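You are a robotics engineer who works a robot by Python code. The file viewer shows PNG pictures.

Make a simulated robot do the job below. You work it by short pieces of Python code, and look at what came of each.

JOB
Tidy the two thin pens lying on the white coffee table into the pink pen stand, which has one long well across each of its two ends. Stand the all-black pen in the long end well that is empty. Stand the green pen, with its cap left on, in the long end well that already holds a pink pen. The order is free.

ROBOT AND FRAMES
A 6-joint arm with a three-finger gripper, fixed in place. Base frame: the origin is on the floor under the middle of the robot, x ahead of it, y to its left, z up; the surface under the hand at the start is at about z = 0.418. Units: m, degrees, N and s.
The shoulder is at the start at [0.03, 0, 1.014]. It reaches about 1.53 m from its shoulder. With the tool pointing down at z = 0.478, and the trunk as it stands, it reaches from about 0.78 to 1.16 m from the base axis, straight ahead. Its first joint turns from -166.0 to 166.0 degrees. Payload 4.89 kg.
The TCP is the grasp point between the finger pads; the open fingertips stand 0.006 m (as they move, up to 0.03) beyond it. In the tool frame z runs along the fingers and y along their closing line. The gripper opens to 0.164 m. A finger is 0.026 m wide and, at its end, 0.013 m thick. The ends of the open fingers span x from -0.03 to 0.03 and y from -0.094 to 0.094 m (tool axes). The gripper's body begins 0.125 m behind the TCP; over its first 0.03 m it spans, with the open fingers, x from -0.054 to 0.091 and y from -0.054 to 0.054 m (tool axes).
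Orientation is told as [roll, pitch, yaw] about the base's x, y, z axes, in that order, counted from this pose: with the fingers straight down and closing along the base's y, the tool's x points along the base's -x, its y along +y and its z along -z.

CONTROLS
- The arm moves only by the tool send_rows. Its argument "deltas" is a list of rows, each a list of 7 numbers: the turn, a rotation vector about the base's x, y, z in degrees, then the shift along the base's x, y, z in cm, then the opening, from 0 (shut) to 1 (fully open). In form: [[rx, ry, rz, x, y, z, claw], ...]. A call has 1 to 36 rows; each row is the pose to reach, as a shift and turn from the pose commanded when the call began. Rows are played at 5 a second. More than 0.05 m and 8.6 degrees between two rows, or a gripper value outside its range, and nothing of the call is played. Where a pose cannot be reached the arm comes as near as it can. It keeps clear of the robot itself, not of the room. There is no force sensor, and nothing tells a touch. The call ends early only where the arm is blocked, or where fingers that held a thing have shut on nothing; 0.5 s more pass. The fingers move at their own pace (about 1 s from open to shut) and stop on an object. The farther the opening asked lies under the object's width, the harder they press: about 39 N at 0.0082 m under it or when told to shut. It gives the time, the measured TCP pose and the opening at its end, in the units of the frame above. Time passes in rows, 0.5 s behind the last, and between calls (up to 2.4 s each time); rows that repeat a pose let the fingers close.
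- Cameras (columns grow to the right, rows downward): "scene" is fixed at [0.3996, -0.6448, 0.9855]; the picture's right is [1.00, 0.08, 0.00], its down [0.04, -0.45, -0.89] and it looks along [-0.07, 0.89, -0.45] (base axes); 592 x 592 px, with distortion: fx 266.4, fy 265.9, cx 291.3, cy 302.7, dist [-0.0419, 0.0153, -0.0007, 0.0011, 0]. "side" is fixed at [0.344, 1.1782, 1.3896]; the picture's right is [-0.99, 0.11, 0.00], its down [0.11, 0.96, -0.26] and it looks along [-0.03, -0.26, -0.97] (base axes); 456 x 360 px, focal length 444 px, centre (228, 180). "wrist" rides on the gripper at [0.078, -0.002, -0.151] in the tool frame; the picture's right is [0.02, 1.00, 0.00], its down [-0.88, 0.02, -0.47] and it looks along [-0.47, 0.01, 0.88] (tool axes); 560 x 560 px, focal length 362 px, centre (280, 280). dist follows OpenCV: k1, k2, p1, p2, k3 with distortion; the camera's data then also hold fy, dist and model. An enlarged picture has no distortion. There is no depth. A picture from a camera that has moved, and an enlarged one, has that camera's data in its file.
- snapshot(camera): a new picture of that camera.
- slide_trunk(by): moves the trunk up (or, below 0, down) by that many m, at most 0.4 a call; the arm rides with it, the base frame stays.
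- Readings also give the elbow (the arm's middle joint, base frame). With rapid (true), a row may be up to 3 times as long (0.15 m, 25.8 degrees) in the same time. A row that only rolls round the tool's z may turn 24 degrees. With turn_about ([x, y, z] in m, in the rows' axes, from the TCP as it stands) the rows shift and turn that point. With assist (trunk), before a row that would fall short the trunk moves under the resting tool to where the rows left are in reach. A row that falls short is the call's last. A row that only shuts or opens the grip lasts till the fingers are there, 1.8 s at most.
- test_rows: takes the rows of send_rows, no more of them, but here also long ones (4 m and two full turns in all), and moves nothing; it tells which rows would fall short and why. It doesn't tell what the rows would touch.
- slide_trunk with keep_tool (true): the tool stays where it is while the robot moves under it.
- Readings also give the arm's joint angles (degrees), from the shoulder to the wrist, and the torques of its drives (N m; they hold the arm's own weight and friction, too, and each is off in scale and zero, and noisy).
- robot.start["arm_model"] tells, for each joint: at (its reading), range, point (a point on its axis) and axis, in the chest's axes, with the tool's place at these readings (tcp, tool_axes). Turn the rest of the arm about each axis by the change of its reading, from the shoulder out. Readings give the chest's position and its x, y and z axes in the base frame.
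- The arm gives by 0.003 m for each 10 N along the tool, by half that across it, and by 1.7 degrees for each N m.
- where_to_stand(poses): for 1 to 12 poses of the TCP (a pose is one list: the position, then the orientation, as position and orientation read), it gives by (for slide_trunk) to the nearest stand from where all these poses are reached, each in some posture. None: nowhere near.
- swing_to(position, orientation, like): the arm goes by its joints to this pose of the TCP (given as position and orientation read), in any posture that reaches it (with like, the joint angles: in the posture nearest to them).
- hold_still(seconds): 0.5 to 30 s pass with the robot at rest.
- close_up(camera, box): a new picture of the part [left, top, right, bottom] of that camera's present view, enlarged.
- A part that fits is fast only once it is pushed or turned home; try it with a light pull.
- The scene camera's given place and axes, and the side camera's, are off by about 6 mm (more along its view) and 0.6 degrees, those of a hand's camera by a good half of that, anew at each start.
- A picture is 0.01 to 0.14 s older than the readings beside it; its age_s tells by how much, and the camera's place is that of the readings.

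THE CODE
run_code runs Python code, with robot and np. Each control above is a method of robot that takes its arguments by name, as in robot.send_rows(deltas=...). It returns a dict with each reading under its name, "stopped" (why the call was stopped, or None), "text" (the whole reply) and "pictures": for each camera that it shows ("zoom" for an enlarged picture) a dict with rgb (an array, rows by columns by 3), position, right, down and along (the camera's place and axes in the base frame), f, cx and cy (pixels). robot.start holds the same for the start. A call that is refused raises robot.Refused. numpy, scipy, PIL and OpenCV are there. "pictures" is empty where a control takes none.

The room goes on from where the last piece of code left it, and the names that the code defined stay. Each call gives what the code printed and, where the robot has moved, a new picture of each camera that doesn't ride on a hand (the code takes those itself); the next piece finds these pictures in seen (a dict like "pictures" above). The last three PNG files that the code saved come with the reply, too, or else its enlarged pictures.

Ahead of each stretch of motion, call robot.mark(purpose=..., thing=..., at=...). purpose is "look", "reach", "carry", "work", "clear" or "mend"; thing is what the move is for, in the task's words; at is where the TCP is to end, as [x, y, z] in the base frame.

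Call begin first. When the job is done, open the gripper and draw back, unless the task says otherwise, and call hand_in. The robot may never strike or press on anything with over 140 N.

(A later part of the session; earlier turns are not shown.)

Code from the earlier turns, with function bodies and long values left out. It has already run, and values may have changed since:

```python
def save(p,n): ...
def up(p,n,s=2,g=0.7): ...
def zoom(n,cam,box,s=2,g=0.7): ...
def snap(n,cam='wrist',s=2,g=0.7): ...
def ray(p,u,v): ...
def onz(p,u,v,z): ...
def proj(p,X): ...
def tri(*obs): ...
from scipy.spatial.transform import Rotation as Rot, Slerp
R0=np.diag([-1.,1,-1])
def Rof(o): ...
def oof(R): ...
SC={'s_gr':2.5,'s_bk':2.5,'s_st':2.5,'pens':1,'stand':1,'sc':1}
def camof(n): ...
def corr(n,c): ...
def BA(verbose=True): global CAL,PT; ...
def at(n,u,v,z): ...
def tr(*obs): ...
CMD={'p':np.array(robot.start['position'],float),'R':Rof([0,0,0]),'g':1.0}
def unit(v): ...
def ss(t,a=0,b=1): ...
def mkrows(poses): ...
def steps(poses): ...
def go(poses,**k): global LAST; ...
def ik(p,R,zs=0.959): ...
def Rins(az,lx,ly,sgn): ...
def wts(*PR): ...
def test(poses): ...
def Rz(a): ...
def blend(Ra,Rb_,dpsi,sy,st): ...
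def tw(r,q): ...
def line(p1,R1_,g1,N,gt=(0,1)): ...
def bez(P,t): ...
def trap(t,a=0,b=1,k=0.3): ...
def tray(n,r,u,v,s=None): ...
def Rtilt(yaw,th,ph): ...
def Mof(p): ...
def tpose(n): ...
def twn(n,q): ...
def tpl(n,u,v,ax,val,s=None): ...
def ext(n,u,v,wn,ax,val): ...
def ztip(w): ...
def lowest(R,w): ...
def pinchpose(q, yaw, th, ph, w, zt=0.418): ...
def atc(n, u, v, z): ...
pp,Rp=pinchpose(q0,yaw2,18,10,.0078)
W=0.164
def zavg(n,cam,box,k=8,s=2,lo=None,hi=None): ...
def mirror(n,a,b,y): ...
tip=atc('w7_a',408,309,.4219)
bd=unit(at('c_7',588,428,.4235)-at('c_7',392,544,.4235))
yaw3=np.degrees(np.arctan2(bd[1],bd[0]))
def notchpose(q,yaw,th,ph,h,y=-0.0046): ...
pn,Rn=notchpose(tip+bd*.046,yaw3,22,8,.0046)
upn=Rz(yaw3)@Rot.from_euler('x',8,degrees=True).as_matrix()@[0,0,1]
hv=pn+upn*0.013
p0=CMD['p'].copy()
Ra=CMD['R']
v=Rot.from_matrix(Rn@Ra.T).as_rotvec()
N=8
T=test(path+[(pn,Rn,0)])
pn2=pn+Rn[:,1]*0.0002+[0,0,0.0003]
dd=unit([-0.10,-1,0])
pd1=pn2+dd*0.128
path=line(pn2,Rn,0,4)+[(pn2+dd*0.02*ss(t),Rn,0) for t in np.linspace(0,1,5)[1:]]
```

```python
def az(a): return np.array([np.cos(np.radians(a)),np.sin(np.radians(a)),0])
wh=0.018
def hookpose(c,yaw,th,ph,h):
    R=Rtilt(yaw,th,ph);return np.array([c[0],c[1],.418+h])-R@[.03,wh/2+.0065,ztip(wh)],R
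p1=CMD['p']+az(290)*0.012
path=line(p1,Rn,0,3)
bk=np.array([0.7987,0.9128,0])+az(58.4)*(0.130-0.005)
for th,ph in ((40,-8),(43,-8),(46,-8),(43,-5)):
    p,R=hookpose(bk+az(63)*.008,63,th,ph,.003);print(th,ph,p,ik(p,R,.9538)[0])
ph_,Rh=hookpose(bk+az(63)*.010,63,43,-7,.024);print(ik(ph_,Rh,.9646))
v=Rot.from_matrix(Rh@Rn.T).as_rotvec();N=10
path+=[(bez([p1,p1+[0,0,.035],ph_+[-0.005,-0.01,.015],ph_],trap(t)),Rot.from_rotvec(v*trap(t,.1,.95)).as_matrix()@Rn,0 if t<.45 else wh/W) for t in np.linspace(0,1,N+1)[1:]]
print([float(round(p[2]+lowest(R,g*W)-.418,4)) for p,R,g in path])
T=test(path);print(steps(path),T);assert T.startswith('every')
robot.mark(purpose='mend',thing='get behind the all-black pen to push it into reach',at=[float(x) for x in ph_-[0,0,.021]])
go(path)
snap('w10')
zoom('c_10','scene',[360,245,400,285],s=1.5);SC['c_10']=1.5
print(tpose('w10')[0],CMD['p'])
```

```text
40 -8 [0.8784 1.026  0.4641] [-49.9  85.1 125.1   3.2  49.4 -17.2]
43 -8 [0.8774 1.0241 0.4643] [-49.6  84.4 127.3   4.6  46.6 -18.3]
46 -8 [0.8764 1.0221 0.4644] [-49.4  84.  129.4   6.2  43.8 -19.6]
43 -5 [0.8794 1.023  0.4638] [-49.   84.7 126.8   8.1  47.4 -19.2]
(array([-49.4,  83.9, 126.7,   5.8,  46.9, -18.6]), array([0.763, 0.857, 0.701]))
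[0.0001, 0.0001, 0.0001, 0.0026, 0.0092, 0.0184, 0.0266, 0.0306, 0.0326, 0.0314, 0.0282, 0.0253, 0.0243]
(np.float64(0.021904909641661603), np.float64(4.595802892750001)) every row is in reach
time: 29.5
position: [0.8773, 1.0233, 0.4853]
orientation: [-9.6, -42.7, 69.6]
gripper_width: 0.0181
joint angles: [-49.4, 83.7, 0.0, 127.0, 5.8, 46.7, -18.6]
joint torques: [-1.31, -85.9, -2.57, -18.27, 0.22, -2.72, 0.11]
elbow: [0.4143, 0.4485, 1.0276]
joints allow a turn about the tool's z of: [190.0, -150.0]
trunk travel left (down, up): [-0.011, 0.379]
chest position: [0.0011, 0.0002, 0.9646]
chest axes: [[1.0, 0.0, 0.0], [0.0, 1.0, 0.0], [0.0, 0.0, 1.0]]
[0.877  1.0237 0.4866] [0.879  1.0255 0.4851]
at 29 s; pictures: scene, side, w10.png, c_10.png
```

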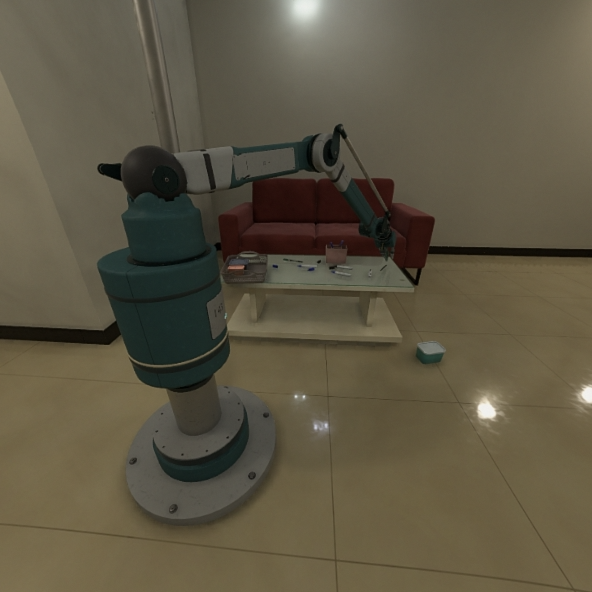

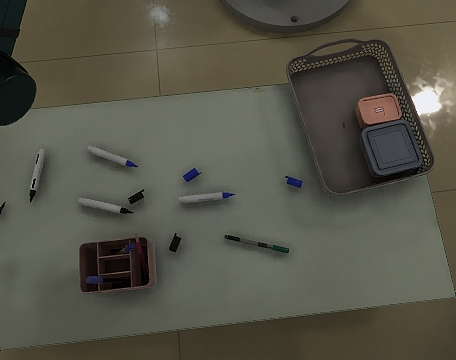

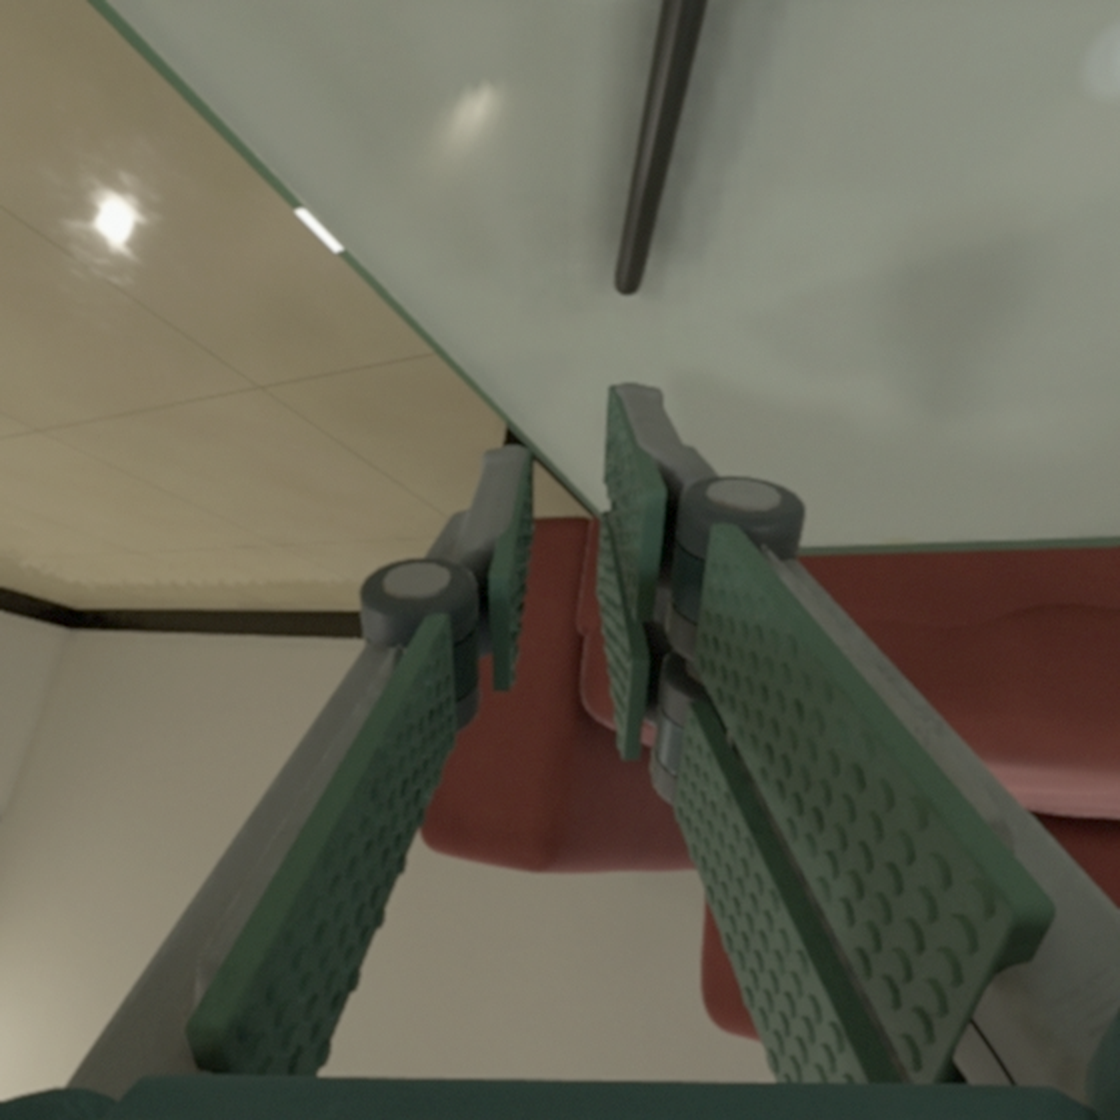

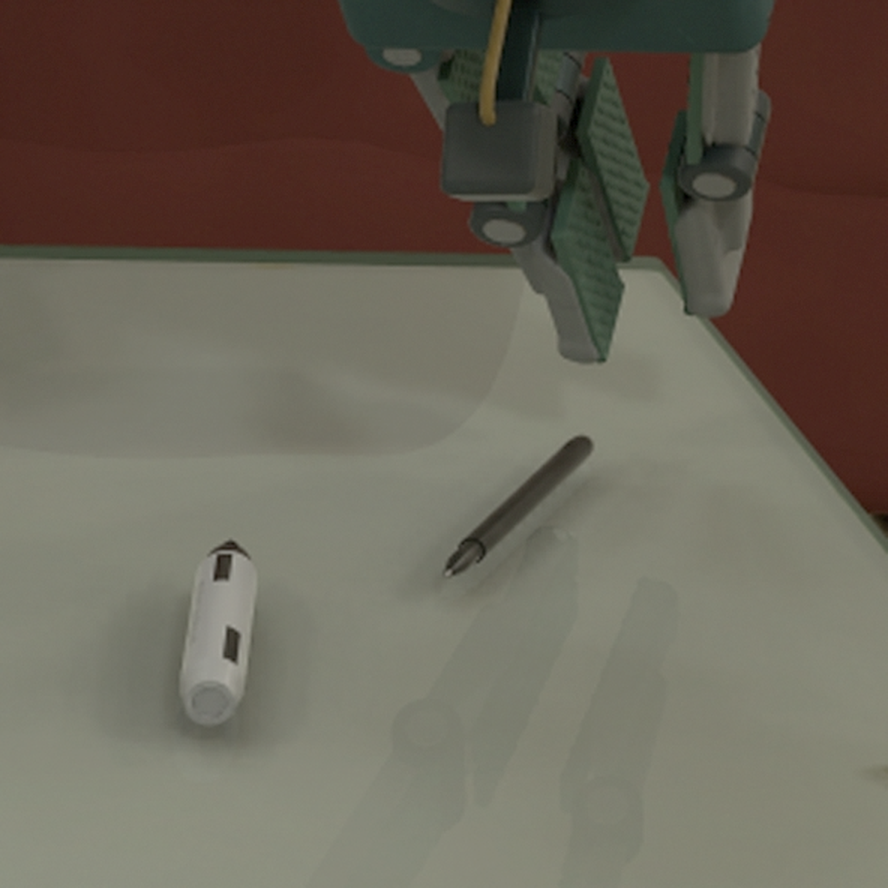

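```python
zoom('w10_a','wrist',[215,0,425,210])
zoom('c_10b','scene',[360,245,400,285],s=1.5);SC['c_10b']=1.5
print(tpose('w10_a')[0],oof(tpose('w10_a')[1]),CMD['p'],oof(CMD['R']))
A,B=at('w10',685,0,.4219),at('w10',627,284,.4219);print(A,B,np.degrees(np.arctan2(*(B-A)[1::-1])),np.hypot(B[0]-.03,B[1]))
A,B=at('c_10',446,575,.4245),at('c_10',585,443,.4245);print(A,B,np.degrees(np.arctan2(*(B-A)[1::-1])))
print('corner',twn('w10',[.03,wh/2+.0065,ztip(wh)]),tpl('w10',637,386,0,.03))
```

```text
[0.877  1.0237 0.4866] [ -9.5381 -42.5718  69.5039] [0.879  1.0255 0.4851] [ -9.5303 -42.603   69.4836]
[0.8343 0.9557 0.4219] [0.8663 1.0132 0.4219] 60.844131068078084 1.3138135995662252
[0.8063 0.9051 0.4245] [0.8699 1.02   0.4245] 61.022226949230735
corner [0.8667 1.0263 0.4434] [0.03   0.0164 0.0328]
at 29 s; pictures: w10_a.png, c_10b.png
```

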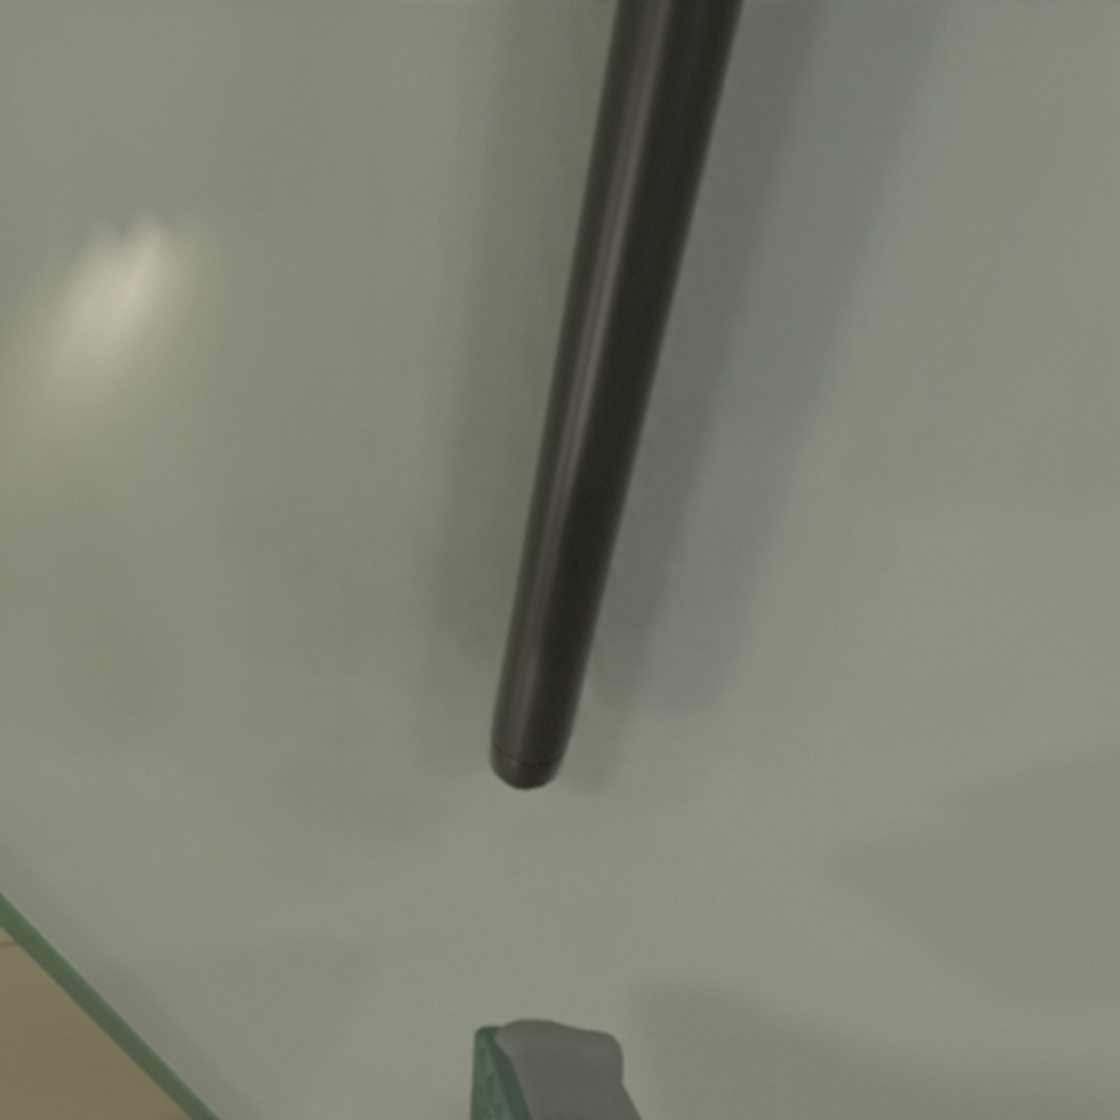

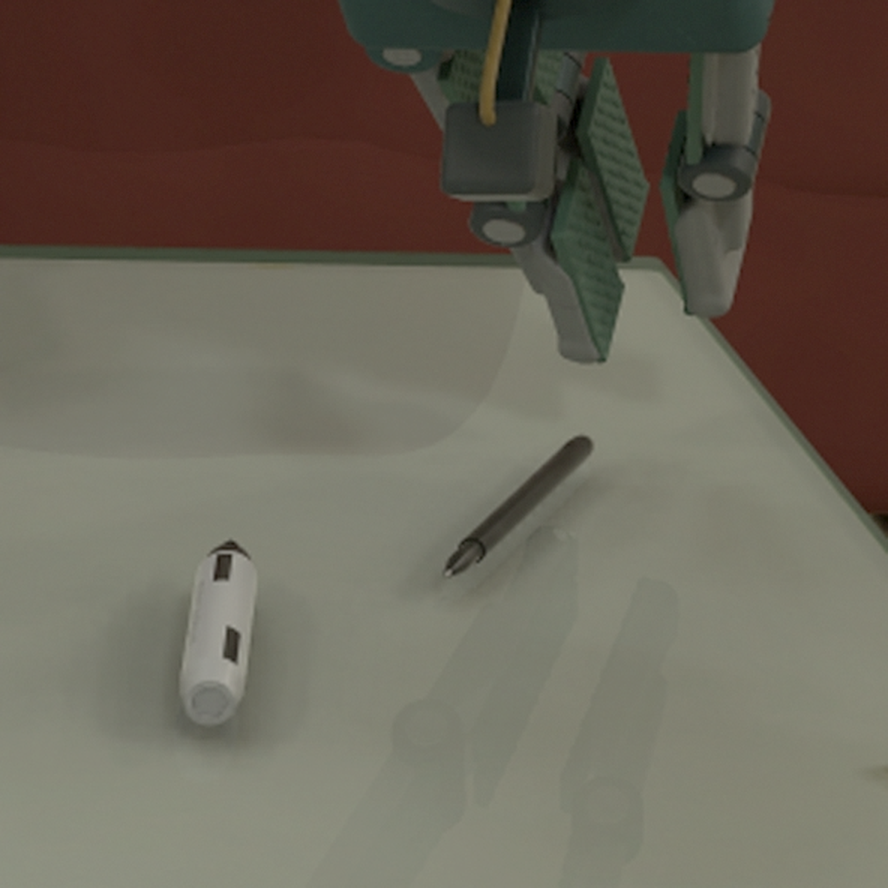

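```python
A,B=at('w10_a',679,0,.4219),at('w10_a',526,765,.4219);yaw4=np.degrees(np.arctan2(*(B-A)[1::-1]));print(A,B,yaw4)
def j2(p,R,zs):
    w=np.array(p)-R[:,2]*0.297; r=np.hypot(w[1],w[0]-0.03)-0.1; dz=w[2]-zs
    L1,L2=0.5928,0.5472;d=np.hypot(r,dz)
    return float(np.degrees(np.arctan2(r,dz)-np.arccos((L1*L1+d*d-L2*L2)/(2*L1*d))).round(2))
print('now',j2(LAST['position'],Rof(LAST['orientation']),.9646),j2(*tpose('w10_a'),.9646),j2(CMD['p'],CMD['R'],.9646))
for wh in (0.018,0.035,0.05):
  for th in (44,47,50,53):
    print(wh,th,[j2(*hookpose(B+az(yaw4)*(0.002+0.0042*np.tan(np.radians(th))),yaw4,th,ph,.0025),.9538) for ph in (-14,-10,-7,-4)])
wh=0.018
```

```text
[0.8343 0.9557 0.4219] [0.8666 1.0142 0.4219] 61.06635769946765
now 83.53 83.45 83.87
0.018 44 [83.54, 83.65, 83.83, 84.09]
0.018 47 [83.26, 83.36, 83.52, 83.76]
0.018 50 [83.18, 83.26, 83.41, 83.63]
0.018 53 [83.27, 83.35, 83.49, 83.69]
0.035 44 [83.39, 83.57, 83.8, 84.11]
0.035 47 [83.11, 83.27, 83.48, 83.77]
0.035 50 [83.02, 83.17, 83.37, 83.64]
0.035 53 [83.12, 83.26, 83.44, 83.69]
0.05 44 [83.36, 83.59, 83.87, 84.23]
0.05 47 [83.07, 83.29, 83.55, 83.88]
0.05 50 [82.98, 83.19, 83.43, 83.74]
0.05 53 [83.07, 83.27, 83.49, 83.79]
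at 29 s; pictures: none, as the robot has not moved
```

```python
r=robot.slide_trunk(by=-0.0105);print(r['position'],r['chest position'],r['stopped'])
CMD['p']=CMD['p']+[0,0,r['chest position'][2]-0.9646]
c0=B+az(yaw4)*0.0075+[.0008,.001,0]
phk,Rh=hookpose(c0,yaw4,48,-10,.0023);print(j2(phk,Rh,r['chest position'][2]),phk[2]+lowest(Rh,wh)-.418)
path=line(phk,Rh,wh/W,4)
T=test(path);print(steps(path),T);assert T.startswith('every')
go(path)
zoom('w11_a','wrist',[195,0,445,250])
zoom('c_11','scene',[360,245,400,285],s=1.5);SC['c_11']=1.5
print(tpose('w11_a')[0],CMD['p'])
```

```text
[0.8778, 1.0239, 0.4752] [0.0001, 0.0011, 0.9541] None
83.56 0.002300222789820894
(np.float64(0.004794364397584043), np.float64(2.0299202460629875)) every row is in reach
time: 31.6
position: [0.8768, 1.0156, 0.4661]
orientation: [-14.9, -47.2, 72.2]
gripper_width: 0.0181
joint angles: [-49.7, 83.3, 0.0, 131.5, 2.9, 41.1, -17.2]
joint torques: [-0.87, -84.53, -1.66, -18.19, -0.31, -2.25, 0.21]
elbow: [0.411, 0.4504, 1.0255]
joints allow a turn about the tool's z of: [190.0, -150.0]
trunk travel left (down, up): [0.0, 0.39]
chest position: [0.0, 0.001, 0.9542]
chest axes: [[1.0, 0.0, 0.0001], [0.0, 1.0, 0.0001], [-0.0001, -0.0001, 1.0]]
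[0.8758 1.0137 0.4649] [0.8774 1.0167 0.464 ]
at 32 s; pictures: scene, side, w11_a.png, c_11.png
```

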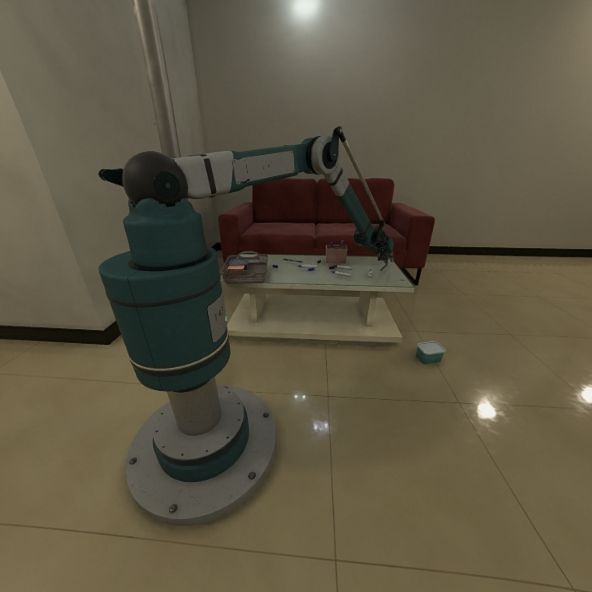

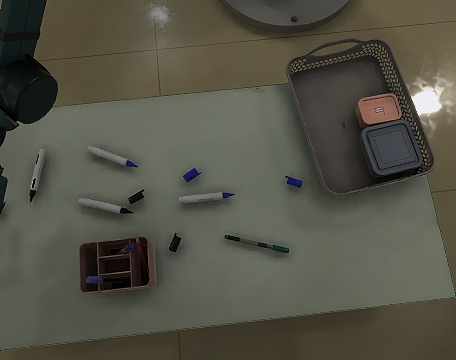

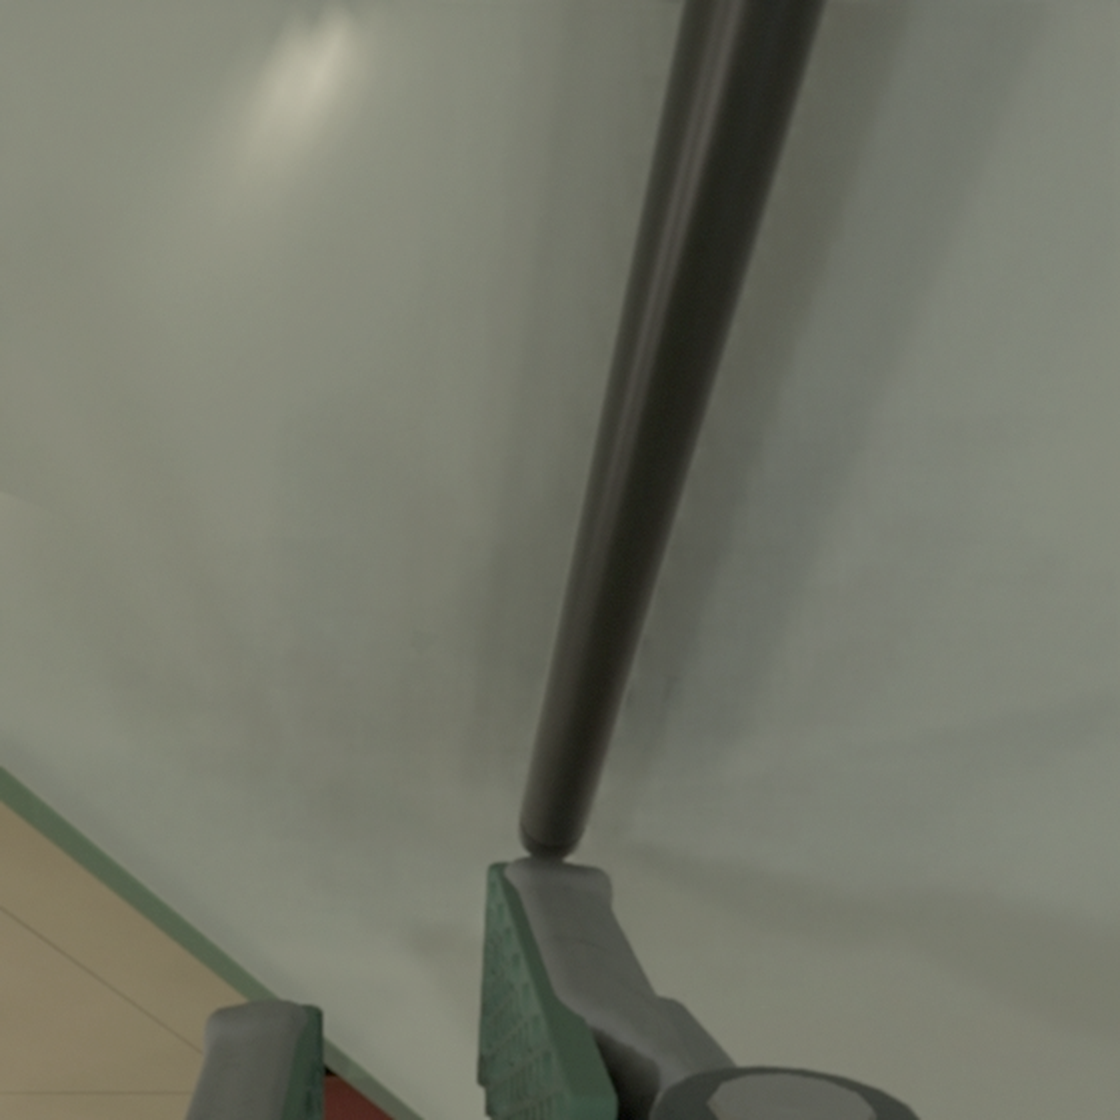

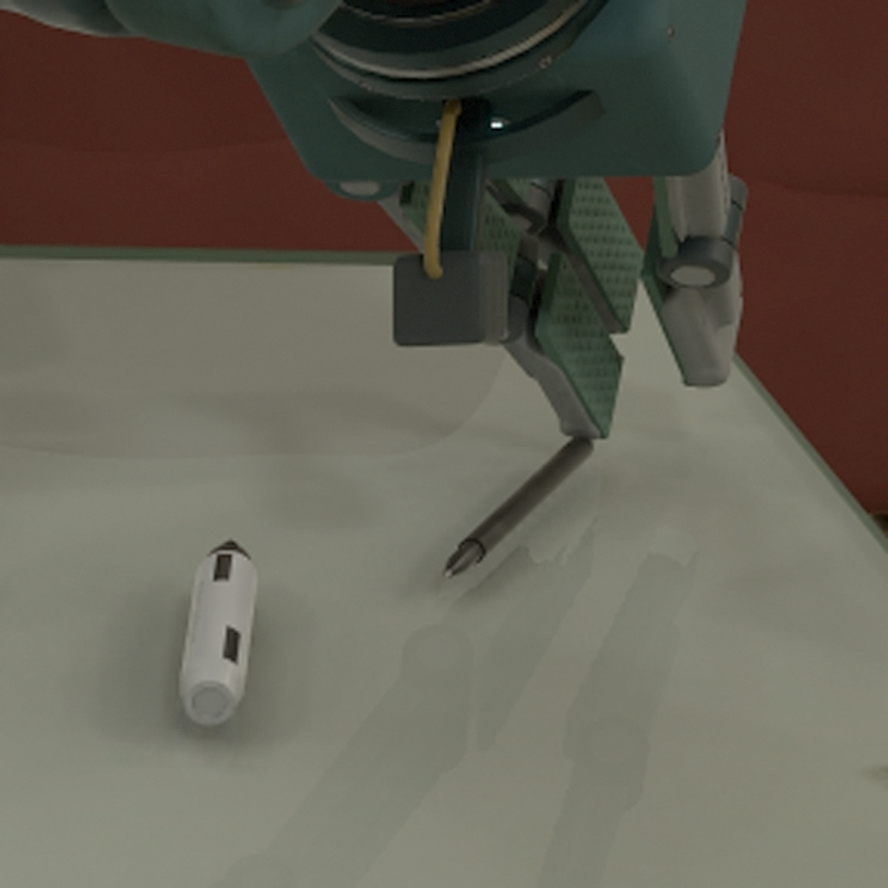

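```python
def pushpath(c0,d,yaw,th0,th1,ph0,ph1,h0,h1,N):
    out=[]
    for t in np.linspace(0,1,N+1)[1:]:
        s=trap(t);p,R=hookpose(c0+d*s,yaw,th0+(th1-th0)*s,ph0+(ph1-ph0)*s,h0+(h1-h0)*min(1,s*np.linalg.norm(d)/0.002));out.append((p,R,wh/W))
    return out
d1=-az(yaw4)*0.03
robot.mark(purpose='mend',thing='push the all-black pen into reach',at=[float(x) for x in hookpose(c0-az(yaw4)*.08,yaw4,22,0,.001)[0]])
go(pushpath(c0,d1,yaw4,48,38,-10,-5,.0023,.0008,6))
zoom('w12_a','wrist',[195,0,445,250])
zoom('c_12','scene',[360,245,400,285],s=1.5);SC['c_12']=1.5
print(tpose('w12_a')[0],CMD['p'])
```

```text
time: 33.0
position: [0.8688, 0.9959, 0.4662]
orientation: [-6.1, -38.4, 64.6]
gripper_width: 0.0176
joint angles: [-49.0, 82.0, 0.0, 128.2, 4.6, 51.5, -14.9]
joint torques: [3.57, -72.83, 0.72, -13.41, -1.16, 2.69, 0.03]
elbow: [0.418, 0.4441, 1.0365]
joints allow a turn about the tool's z of: [180.0, -150.0]
trunk travel left (down, up): [0.0, 0.39]
chest position: [-0.0004, 0.0008, 0.9542]
chest axes: [[1.0, 0.0001, 0.0006], [-0.0001, 1.0, 0.0004], [-0.0006, -0.0004, 1.0]]
[0.8677 0.995  0.4665] [0.8698 0.9949 0.4612]
at 33 s; pictures: scene, side, w12_a.png, c_12.png
```

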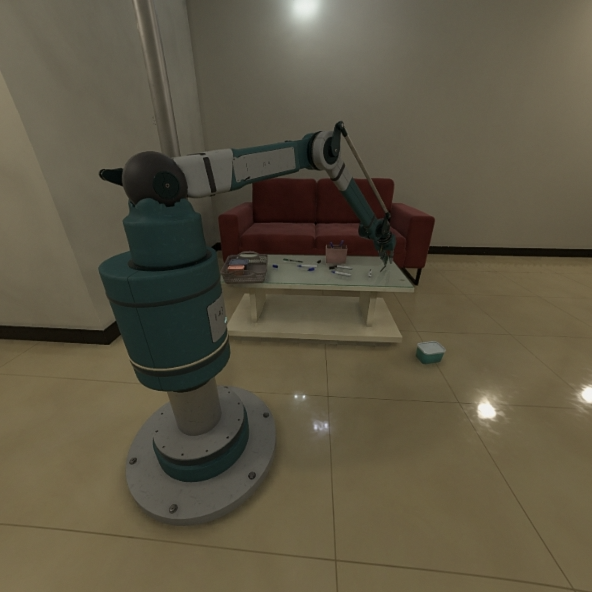

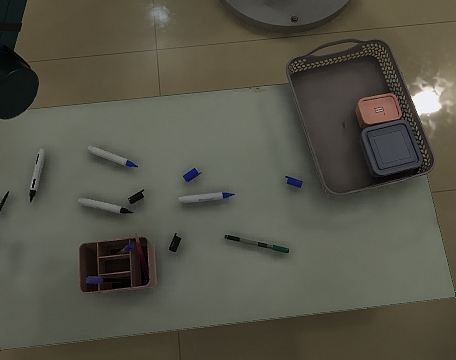

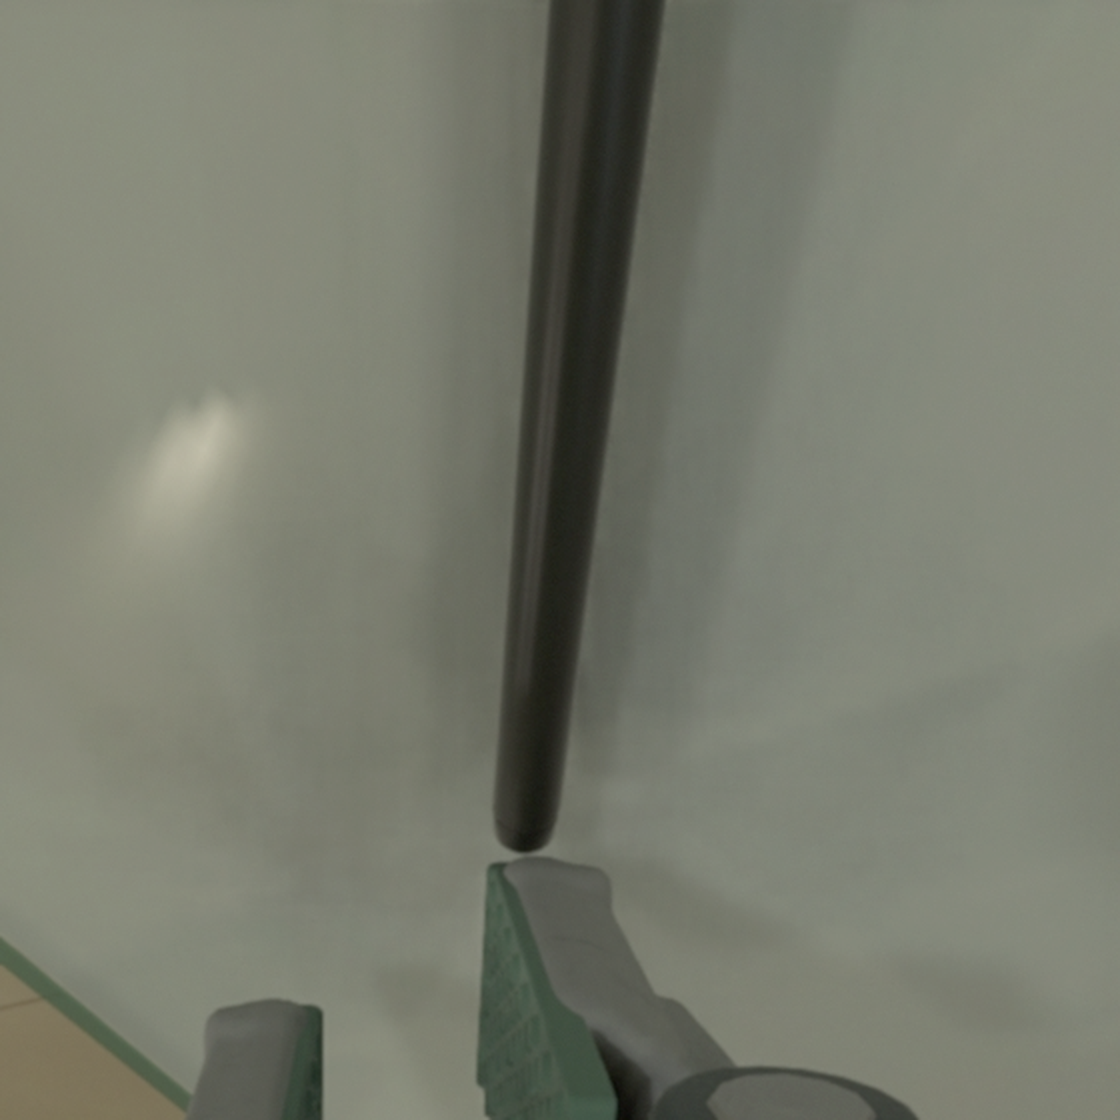

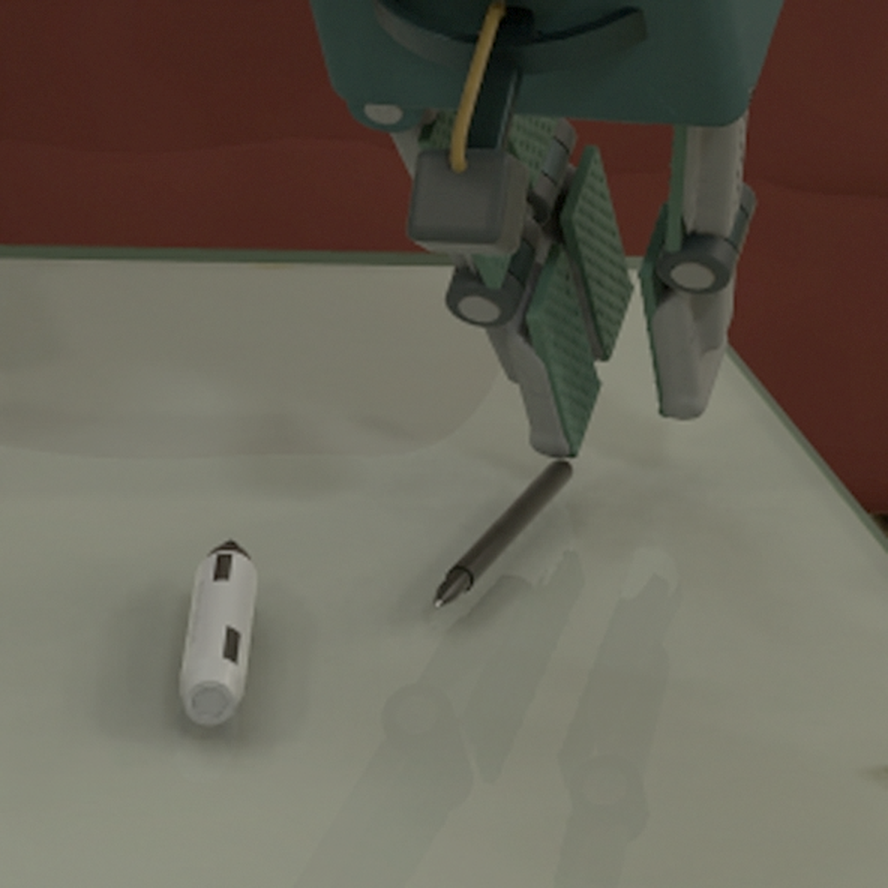

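```python
A,B=at('w12_a',607,0,.4219),at('w12_a',524,833,.4219);yaw5=np.degrees(np.arctan2(*(B-A)[1::-1]));print(A,B,yaw5,np.hypot(B[0]-.03,B[1]))
A2,B2=at('c_12',437,606,.4245),at('c_12',564,468,.4245);print(A2,B2,np.degrees(np.arctan2(*(B2-A2)[1::-1])))
for th in (28,30,32,34,36): print(th,[j2(*hookpose(B+az(yaw5)*.008+[.0008,.001,0],yaw5,th,ph,.0),.9542) for ph in (-10,-7,-4)])
m0,m1=np.array([0.7481,0.9122,0]),np.array([0.7215,0.790,0]);mn=np.cross(unit(m0-m1),[0,0,1])
for d in (0.04,0.05,0.06,0.07):
    b=B-az(yaw5)*d;g=b-az(yaw5)*.085;print(d,g,np.hypot(g[0]-.03,g[1]),'finger-marker',(g-az(yaw5)*.03+az(yaw5+90)*.022-m0)@mn,'tip',(b-az(yaw5)*.13-m0)@mn,j2([g[0],g[1],.446],R0,.9542))
```

```text
[0.8175 0.9179 0.4219] [0.8553 0.9911 0.4219] 62.6397405982071 1.2897068857593261
[0.7988 0.8805 0.4245] [0.8588 0.9973 0.4245] 62.788786695364095
28 [86.67, 87.06, 87.58]
30 [85.58, 85.93, 86.39]
32 [84.67, 84.98, 85.4]
34 [83.91, 84.19, 84.57]
36 [83.27, 83.53, 83.89]
0.04 [0.7979 0.88   0.4219] 1.1679448740001823 finger-marker 0.02642476899850601 tip 0.04376468423774102 84.62
0.05 [0.7933 0.8712 0.4219] 1.1582337151480113 finger-marker 0.023823108689939854 tip 0.04116302392917487 83.24
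0.06 [0.7887 0.8623 0.4219] 1.1485275134309267 finger-marker 0.021221448381373704 tip 0.03856136362060871 81.97
0.07 [0.7841 0.8534 0.4219] 1.1388263955977178 finger-marker 0.018619788072807442 tip 0.03595970331204245 80.8
at 33 s; pictures: none, as the robot has not moved
```

```python
p0=CMD['p'].copy();R_=CMD['R'];d=-az(yaw5+3)*0.056
path=[(p0+d*trap(t,k=.25)+[0,0,0.002*min(1,t*6)],R_,wh/W) for t in np.linspace(0,1,13)[1:]]
robot.mark(purpose='mend',thing='push the all-black pen into reach',at=[float(x) for x in path[-1][0]])
go(path)
zoom('w13_a','wrist',[195,0,445,250])
zoom('c_13','scene',[360,245,400,285],s=1.5);SC['c_13']=1.5
print(tpose('w13_a')[0],CMD['p'])
```

```text
time: 35.6
position: [0.8474, 0.9441, 0.4668]
orientation: [-6.2, -38.3, 64.6]
gripper_width: 0.0182
joint angles: [-48.2, 77.1, 0.0, 135.2, 5.1, 51.6, -16.0]
joint torques: [0.72, -74.87, -2.12, -12.58, -0.84, 0.63, 0.43]
elbow: [0.4146, 0.4291, 1.0868]
joints allow a turn about the tool's z of: [180.0, -150.0]
trunk travel left (down, up): [0.0, 0.39]
chest position: [-0.0001, 0.0009, 0.9541]
chest axes: [[1.0, 0.0, 0.0003], [0.0, 1.0, 0.0003], [-0.0003, -0.0003, 1.0]]
[0.8467 0.9435 0.4668] [0.8467 0.9439 0.4632]
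at 36 s; pictures: scene, side, w13_a.png, c_13.png
```

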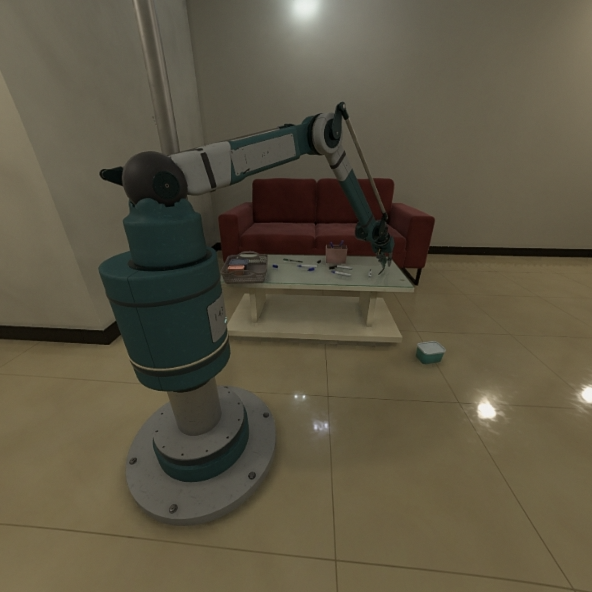

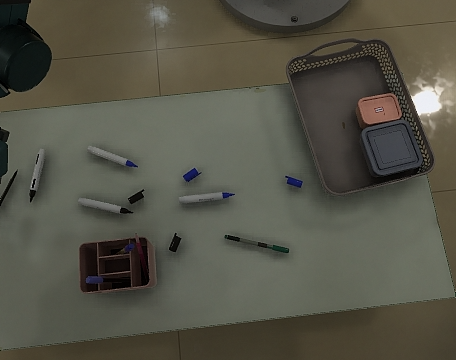

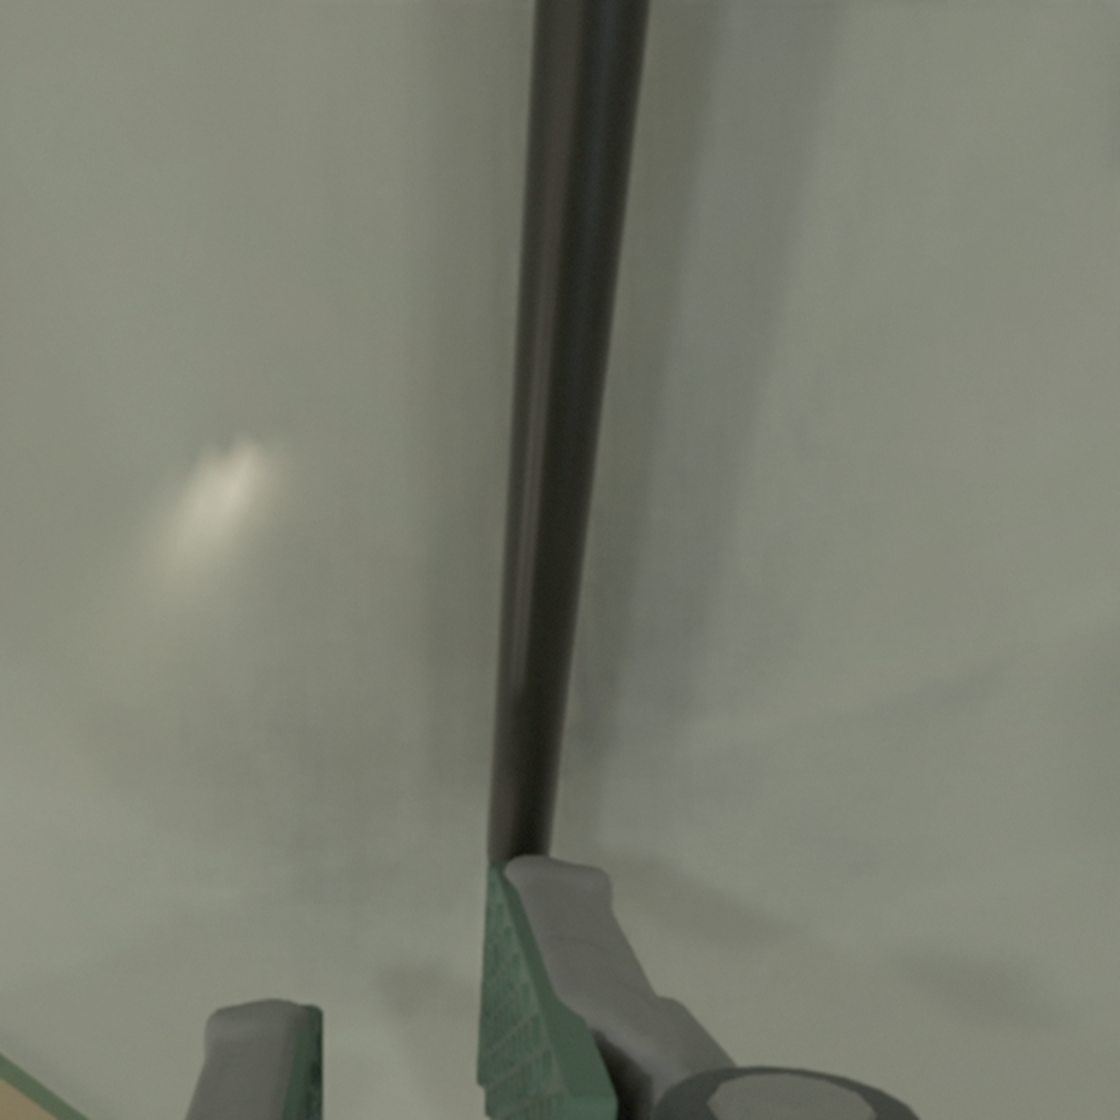

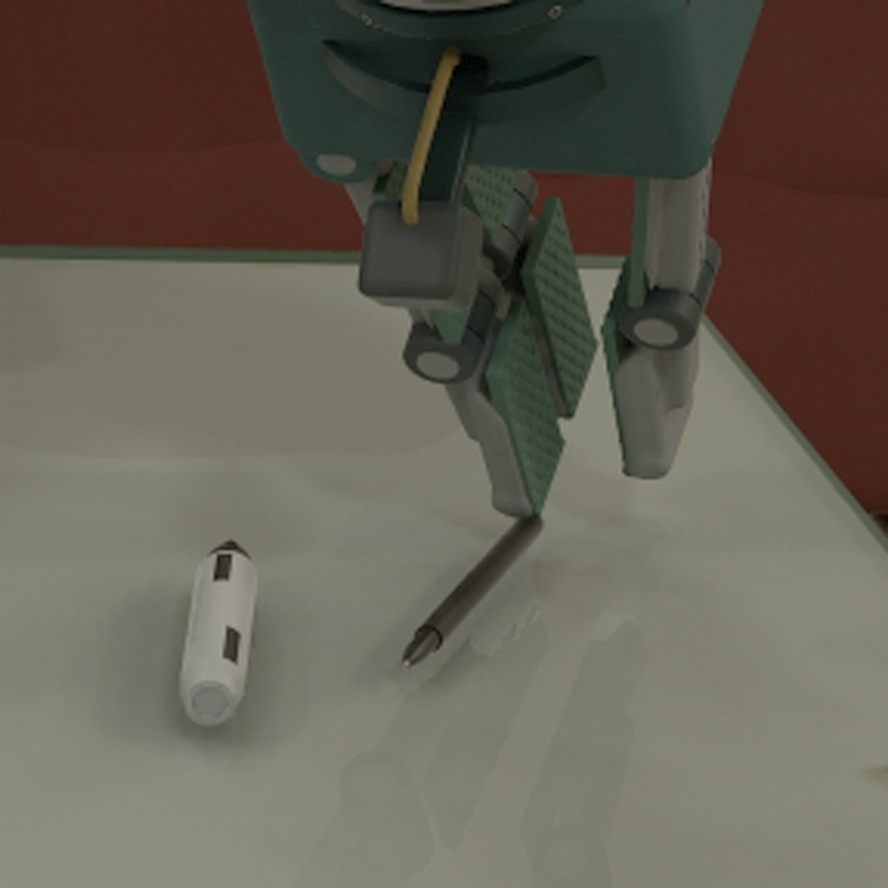

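```python
A3=at('c_13',407,666,.4245);print(A3,A3-A2)
tip=B-az(yaw5)*.13+(A3-A2);a,b=at('w13_a',593,0,.4219),at('w13_a',520,840,.4219);yaw6=np.degrees(np.arctan2(*(b-a)[1::-1]));print(tip,a,b,yaw6)
for s_ in (.04,.045,.05):
    g=tip+az(yaw6)*s_;print(s_,g,j2([g[0],g[1],.446],R0,.9542),(g-az(yaw6)*.03+az(yaw6+90)*.022-m0)@mn)
zoom('s_13','side',[0,145,84,211],s=2.5,g=0.55);SC['s_13']=2.5
```

```text
[0.7815 0.8345 0.4245] [-0.0173 -0.046   0.    ]
[0.7782 0.8296 0.4219] [0.7974 0.8662 0.4219] [0.8355 0.9408 0.4219] 62.93472300146657
0.04 [0.7964 0.8652 0.4219] 82.92 0.028315105473377827
0.045 [0.7987 0.8696 0.4219] 83.58 0.029591062883271096
0.05 [0.801  0.8741 0.4219] 84.27 0.030867020293164387
at 36 s; pictures: s_13.png
```

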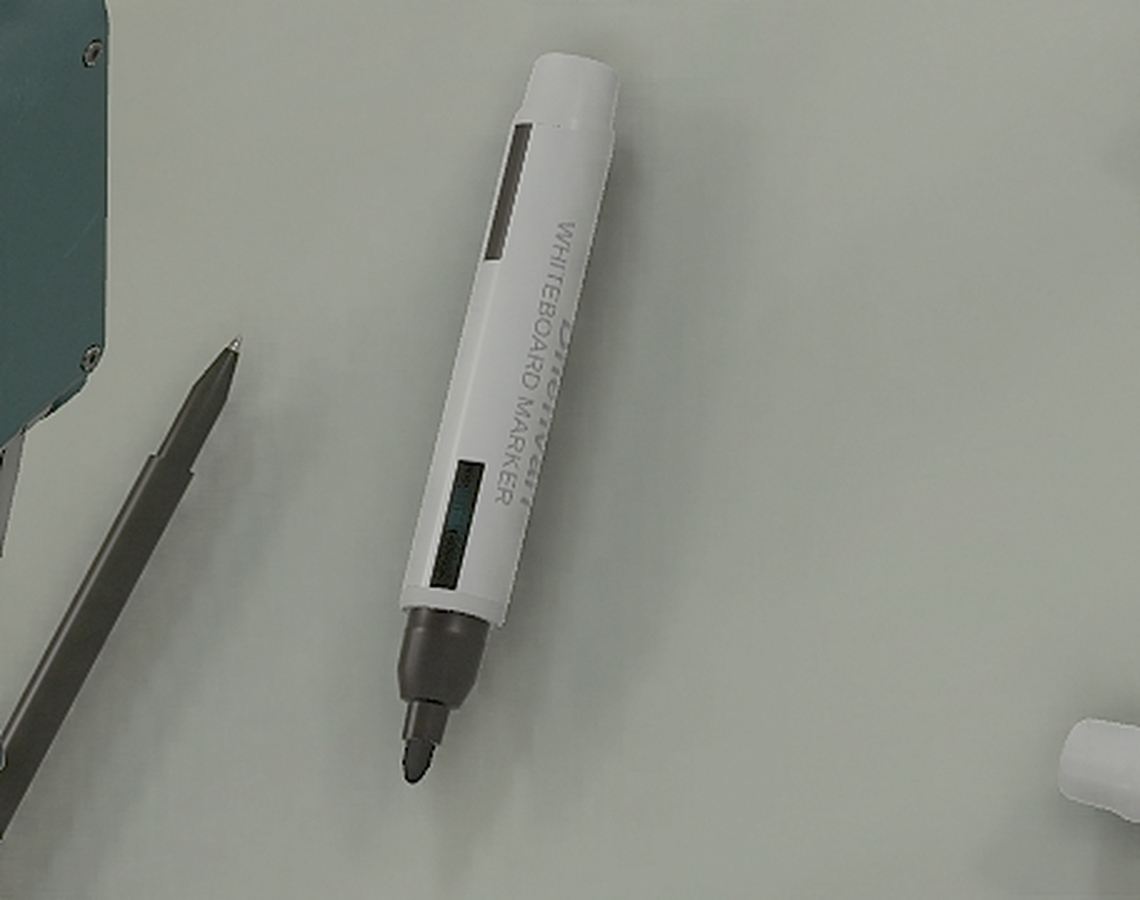

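```python
g=tip+az(yaw6)*.041;Ru=Rof([0,0,yaw6]);hv=np.array([g[0]+.0008,g[1]+.001,0.462])
p0=CMD['p'].copy();Ra=CMD['R'];v=Rot.from_matrix(Ru@Ra.T).as_rotvec();N=12
path=[(bez([p0,p0+[0,0,.04],hv+[0,0,.03],hv],trap(t)),Rot.from_rotvec(v*trap(t,.17,.95)).as_matrix()@Ra,wh/W) for t in np.linspace(0,1,N+1)[1:]]
print([float(round(p[2]+lowest(R,wh)-.418,4)) for p,R,_ in path])
T=test(path);print(steps(path),T);assert T.startswith('every')
robot.mark(purpose='mend',thing='grasp the all-black pen again',at=[float(hv[0]),float(hv[1]),0.4455])
go(path)
zoom('w14_a','wrist',[135,90,435,390])
print(tpose('w14_a')[0],oof(tpose('w14_a')[1]),CMD['p'])
zavg('c_14','scene',[355,250,395,290]);
```

```text
[0.0051, 0.0105, 0.0179, 0.0253, 0.0301, 0.0321, 0.0315, 0.0286, 0.0241, 0.0198, 0.0165, 0.0151]
(np.float64(0.01616092082519182), np.float64(5.842256797633583)) every row is in reach
time: 38.5
position: [0.7959, 0.8663, 0.4624]
orientation: [0.1, -0.1, 63.1]
gripper_width: 0.0182
joint angles: [-48.5, 81.7, 0.0, 120.8, 0.1, 90.0, -14.6]
joint torques: [-2.57, -83.79, -1.6, -18.28, -0.26, -0.68, 0.4]
elbow: [0.4194, 0.4406, 1.0395]
joints allow a turn about the tool's z of: [180.0, -150.0]
trunk travel left (down, up): [0.0, 0.39]
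chest position: [0.0001, 0.0011, 0.9541]
chest axes: [[1.0, 0.0, -0.0001], [0.0, 1.0, -0.0001], [0.0001, 0.0001, 1.0]]
[0.7953 0.8659 0.4634] [ 0.0549  0.0296 63.0625] [0.7977 0.8671 0.462 ]
at 38 s; pictures: scene, side, w14_a.png, c_14_e.png, c_14.png
```

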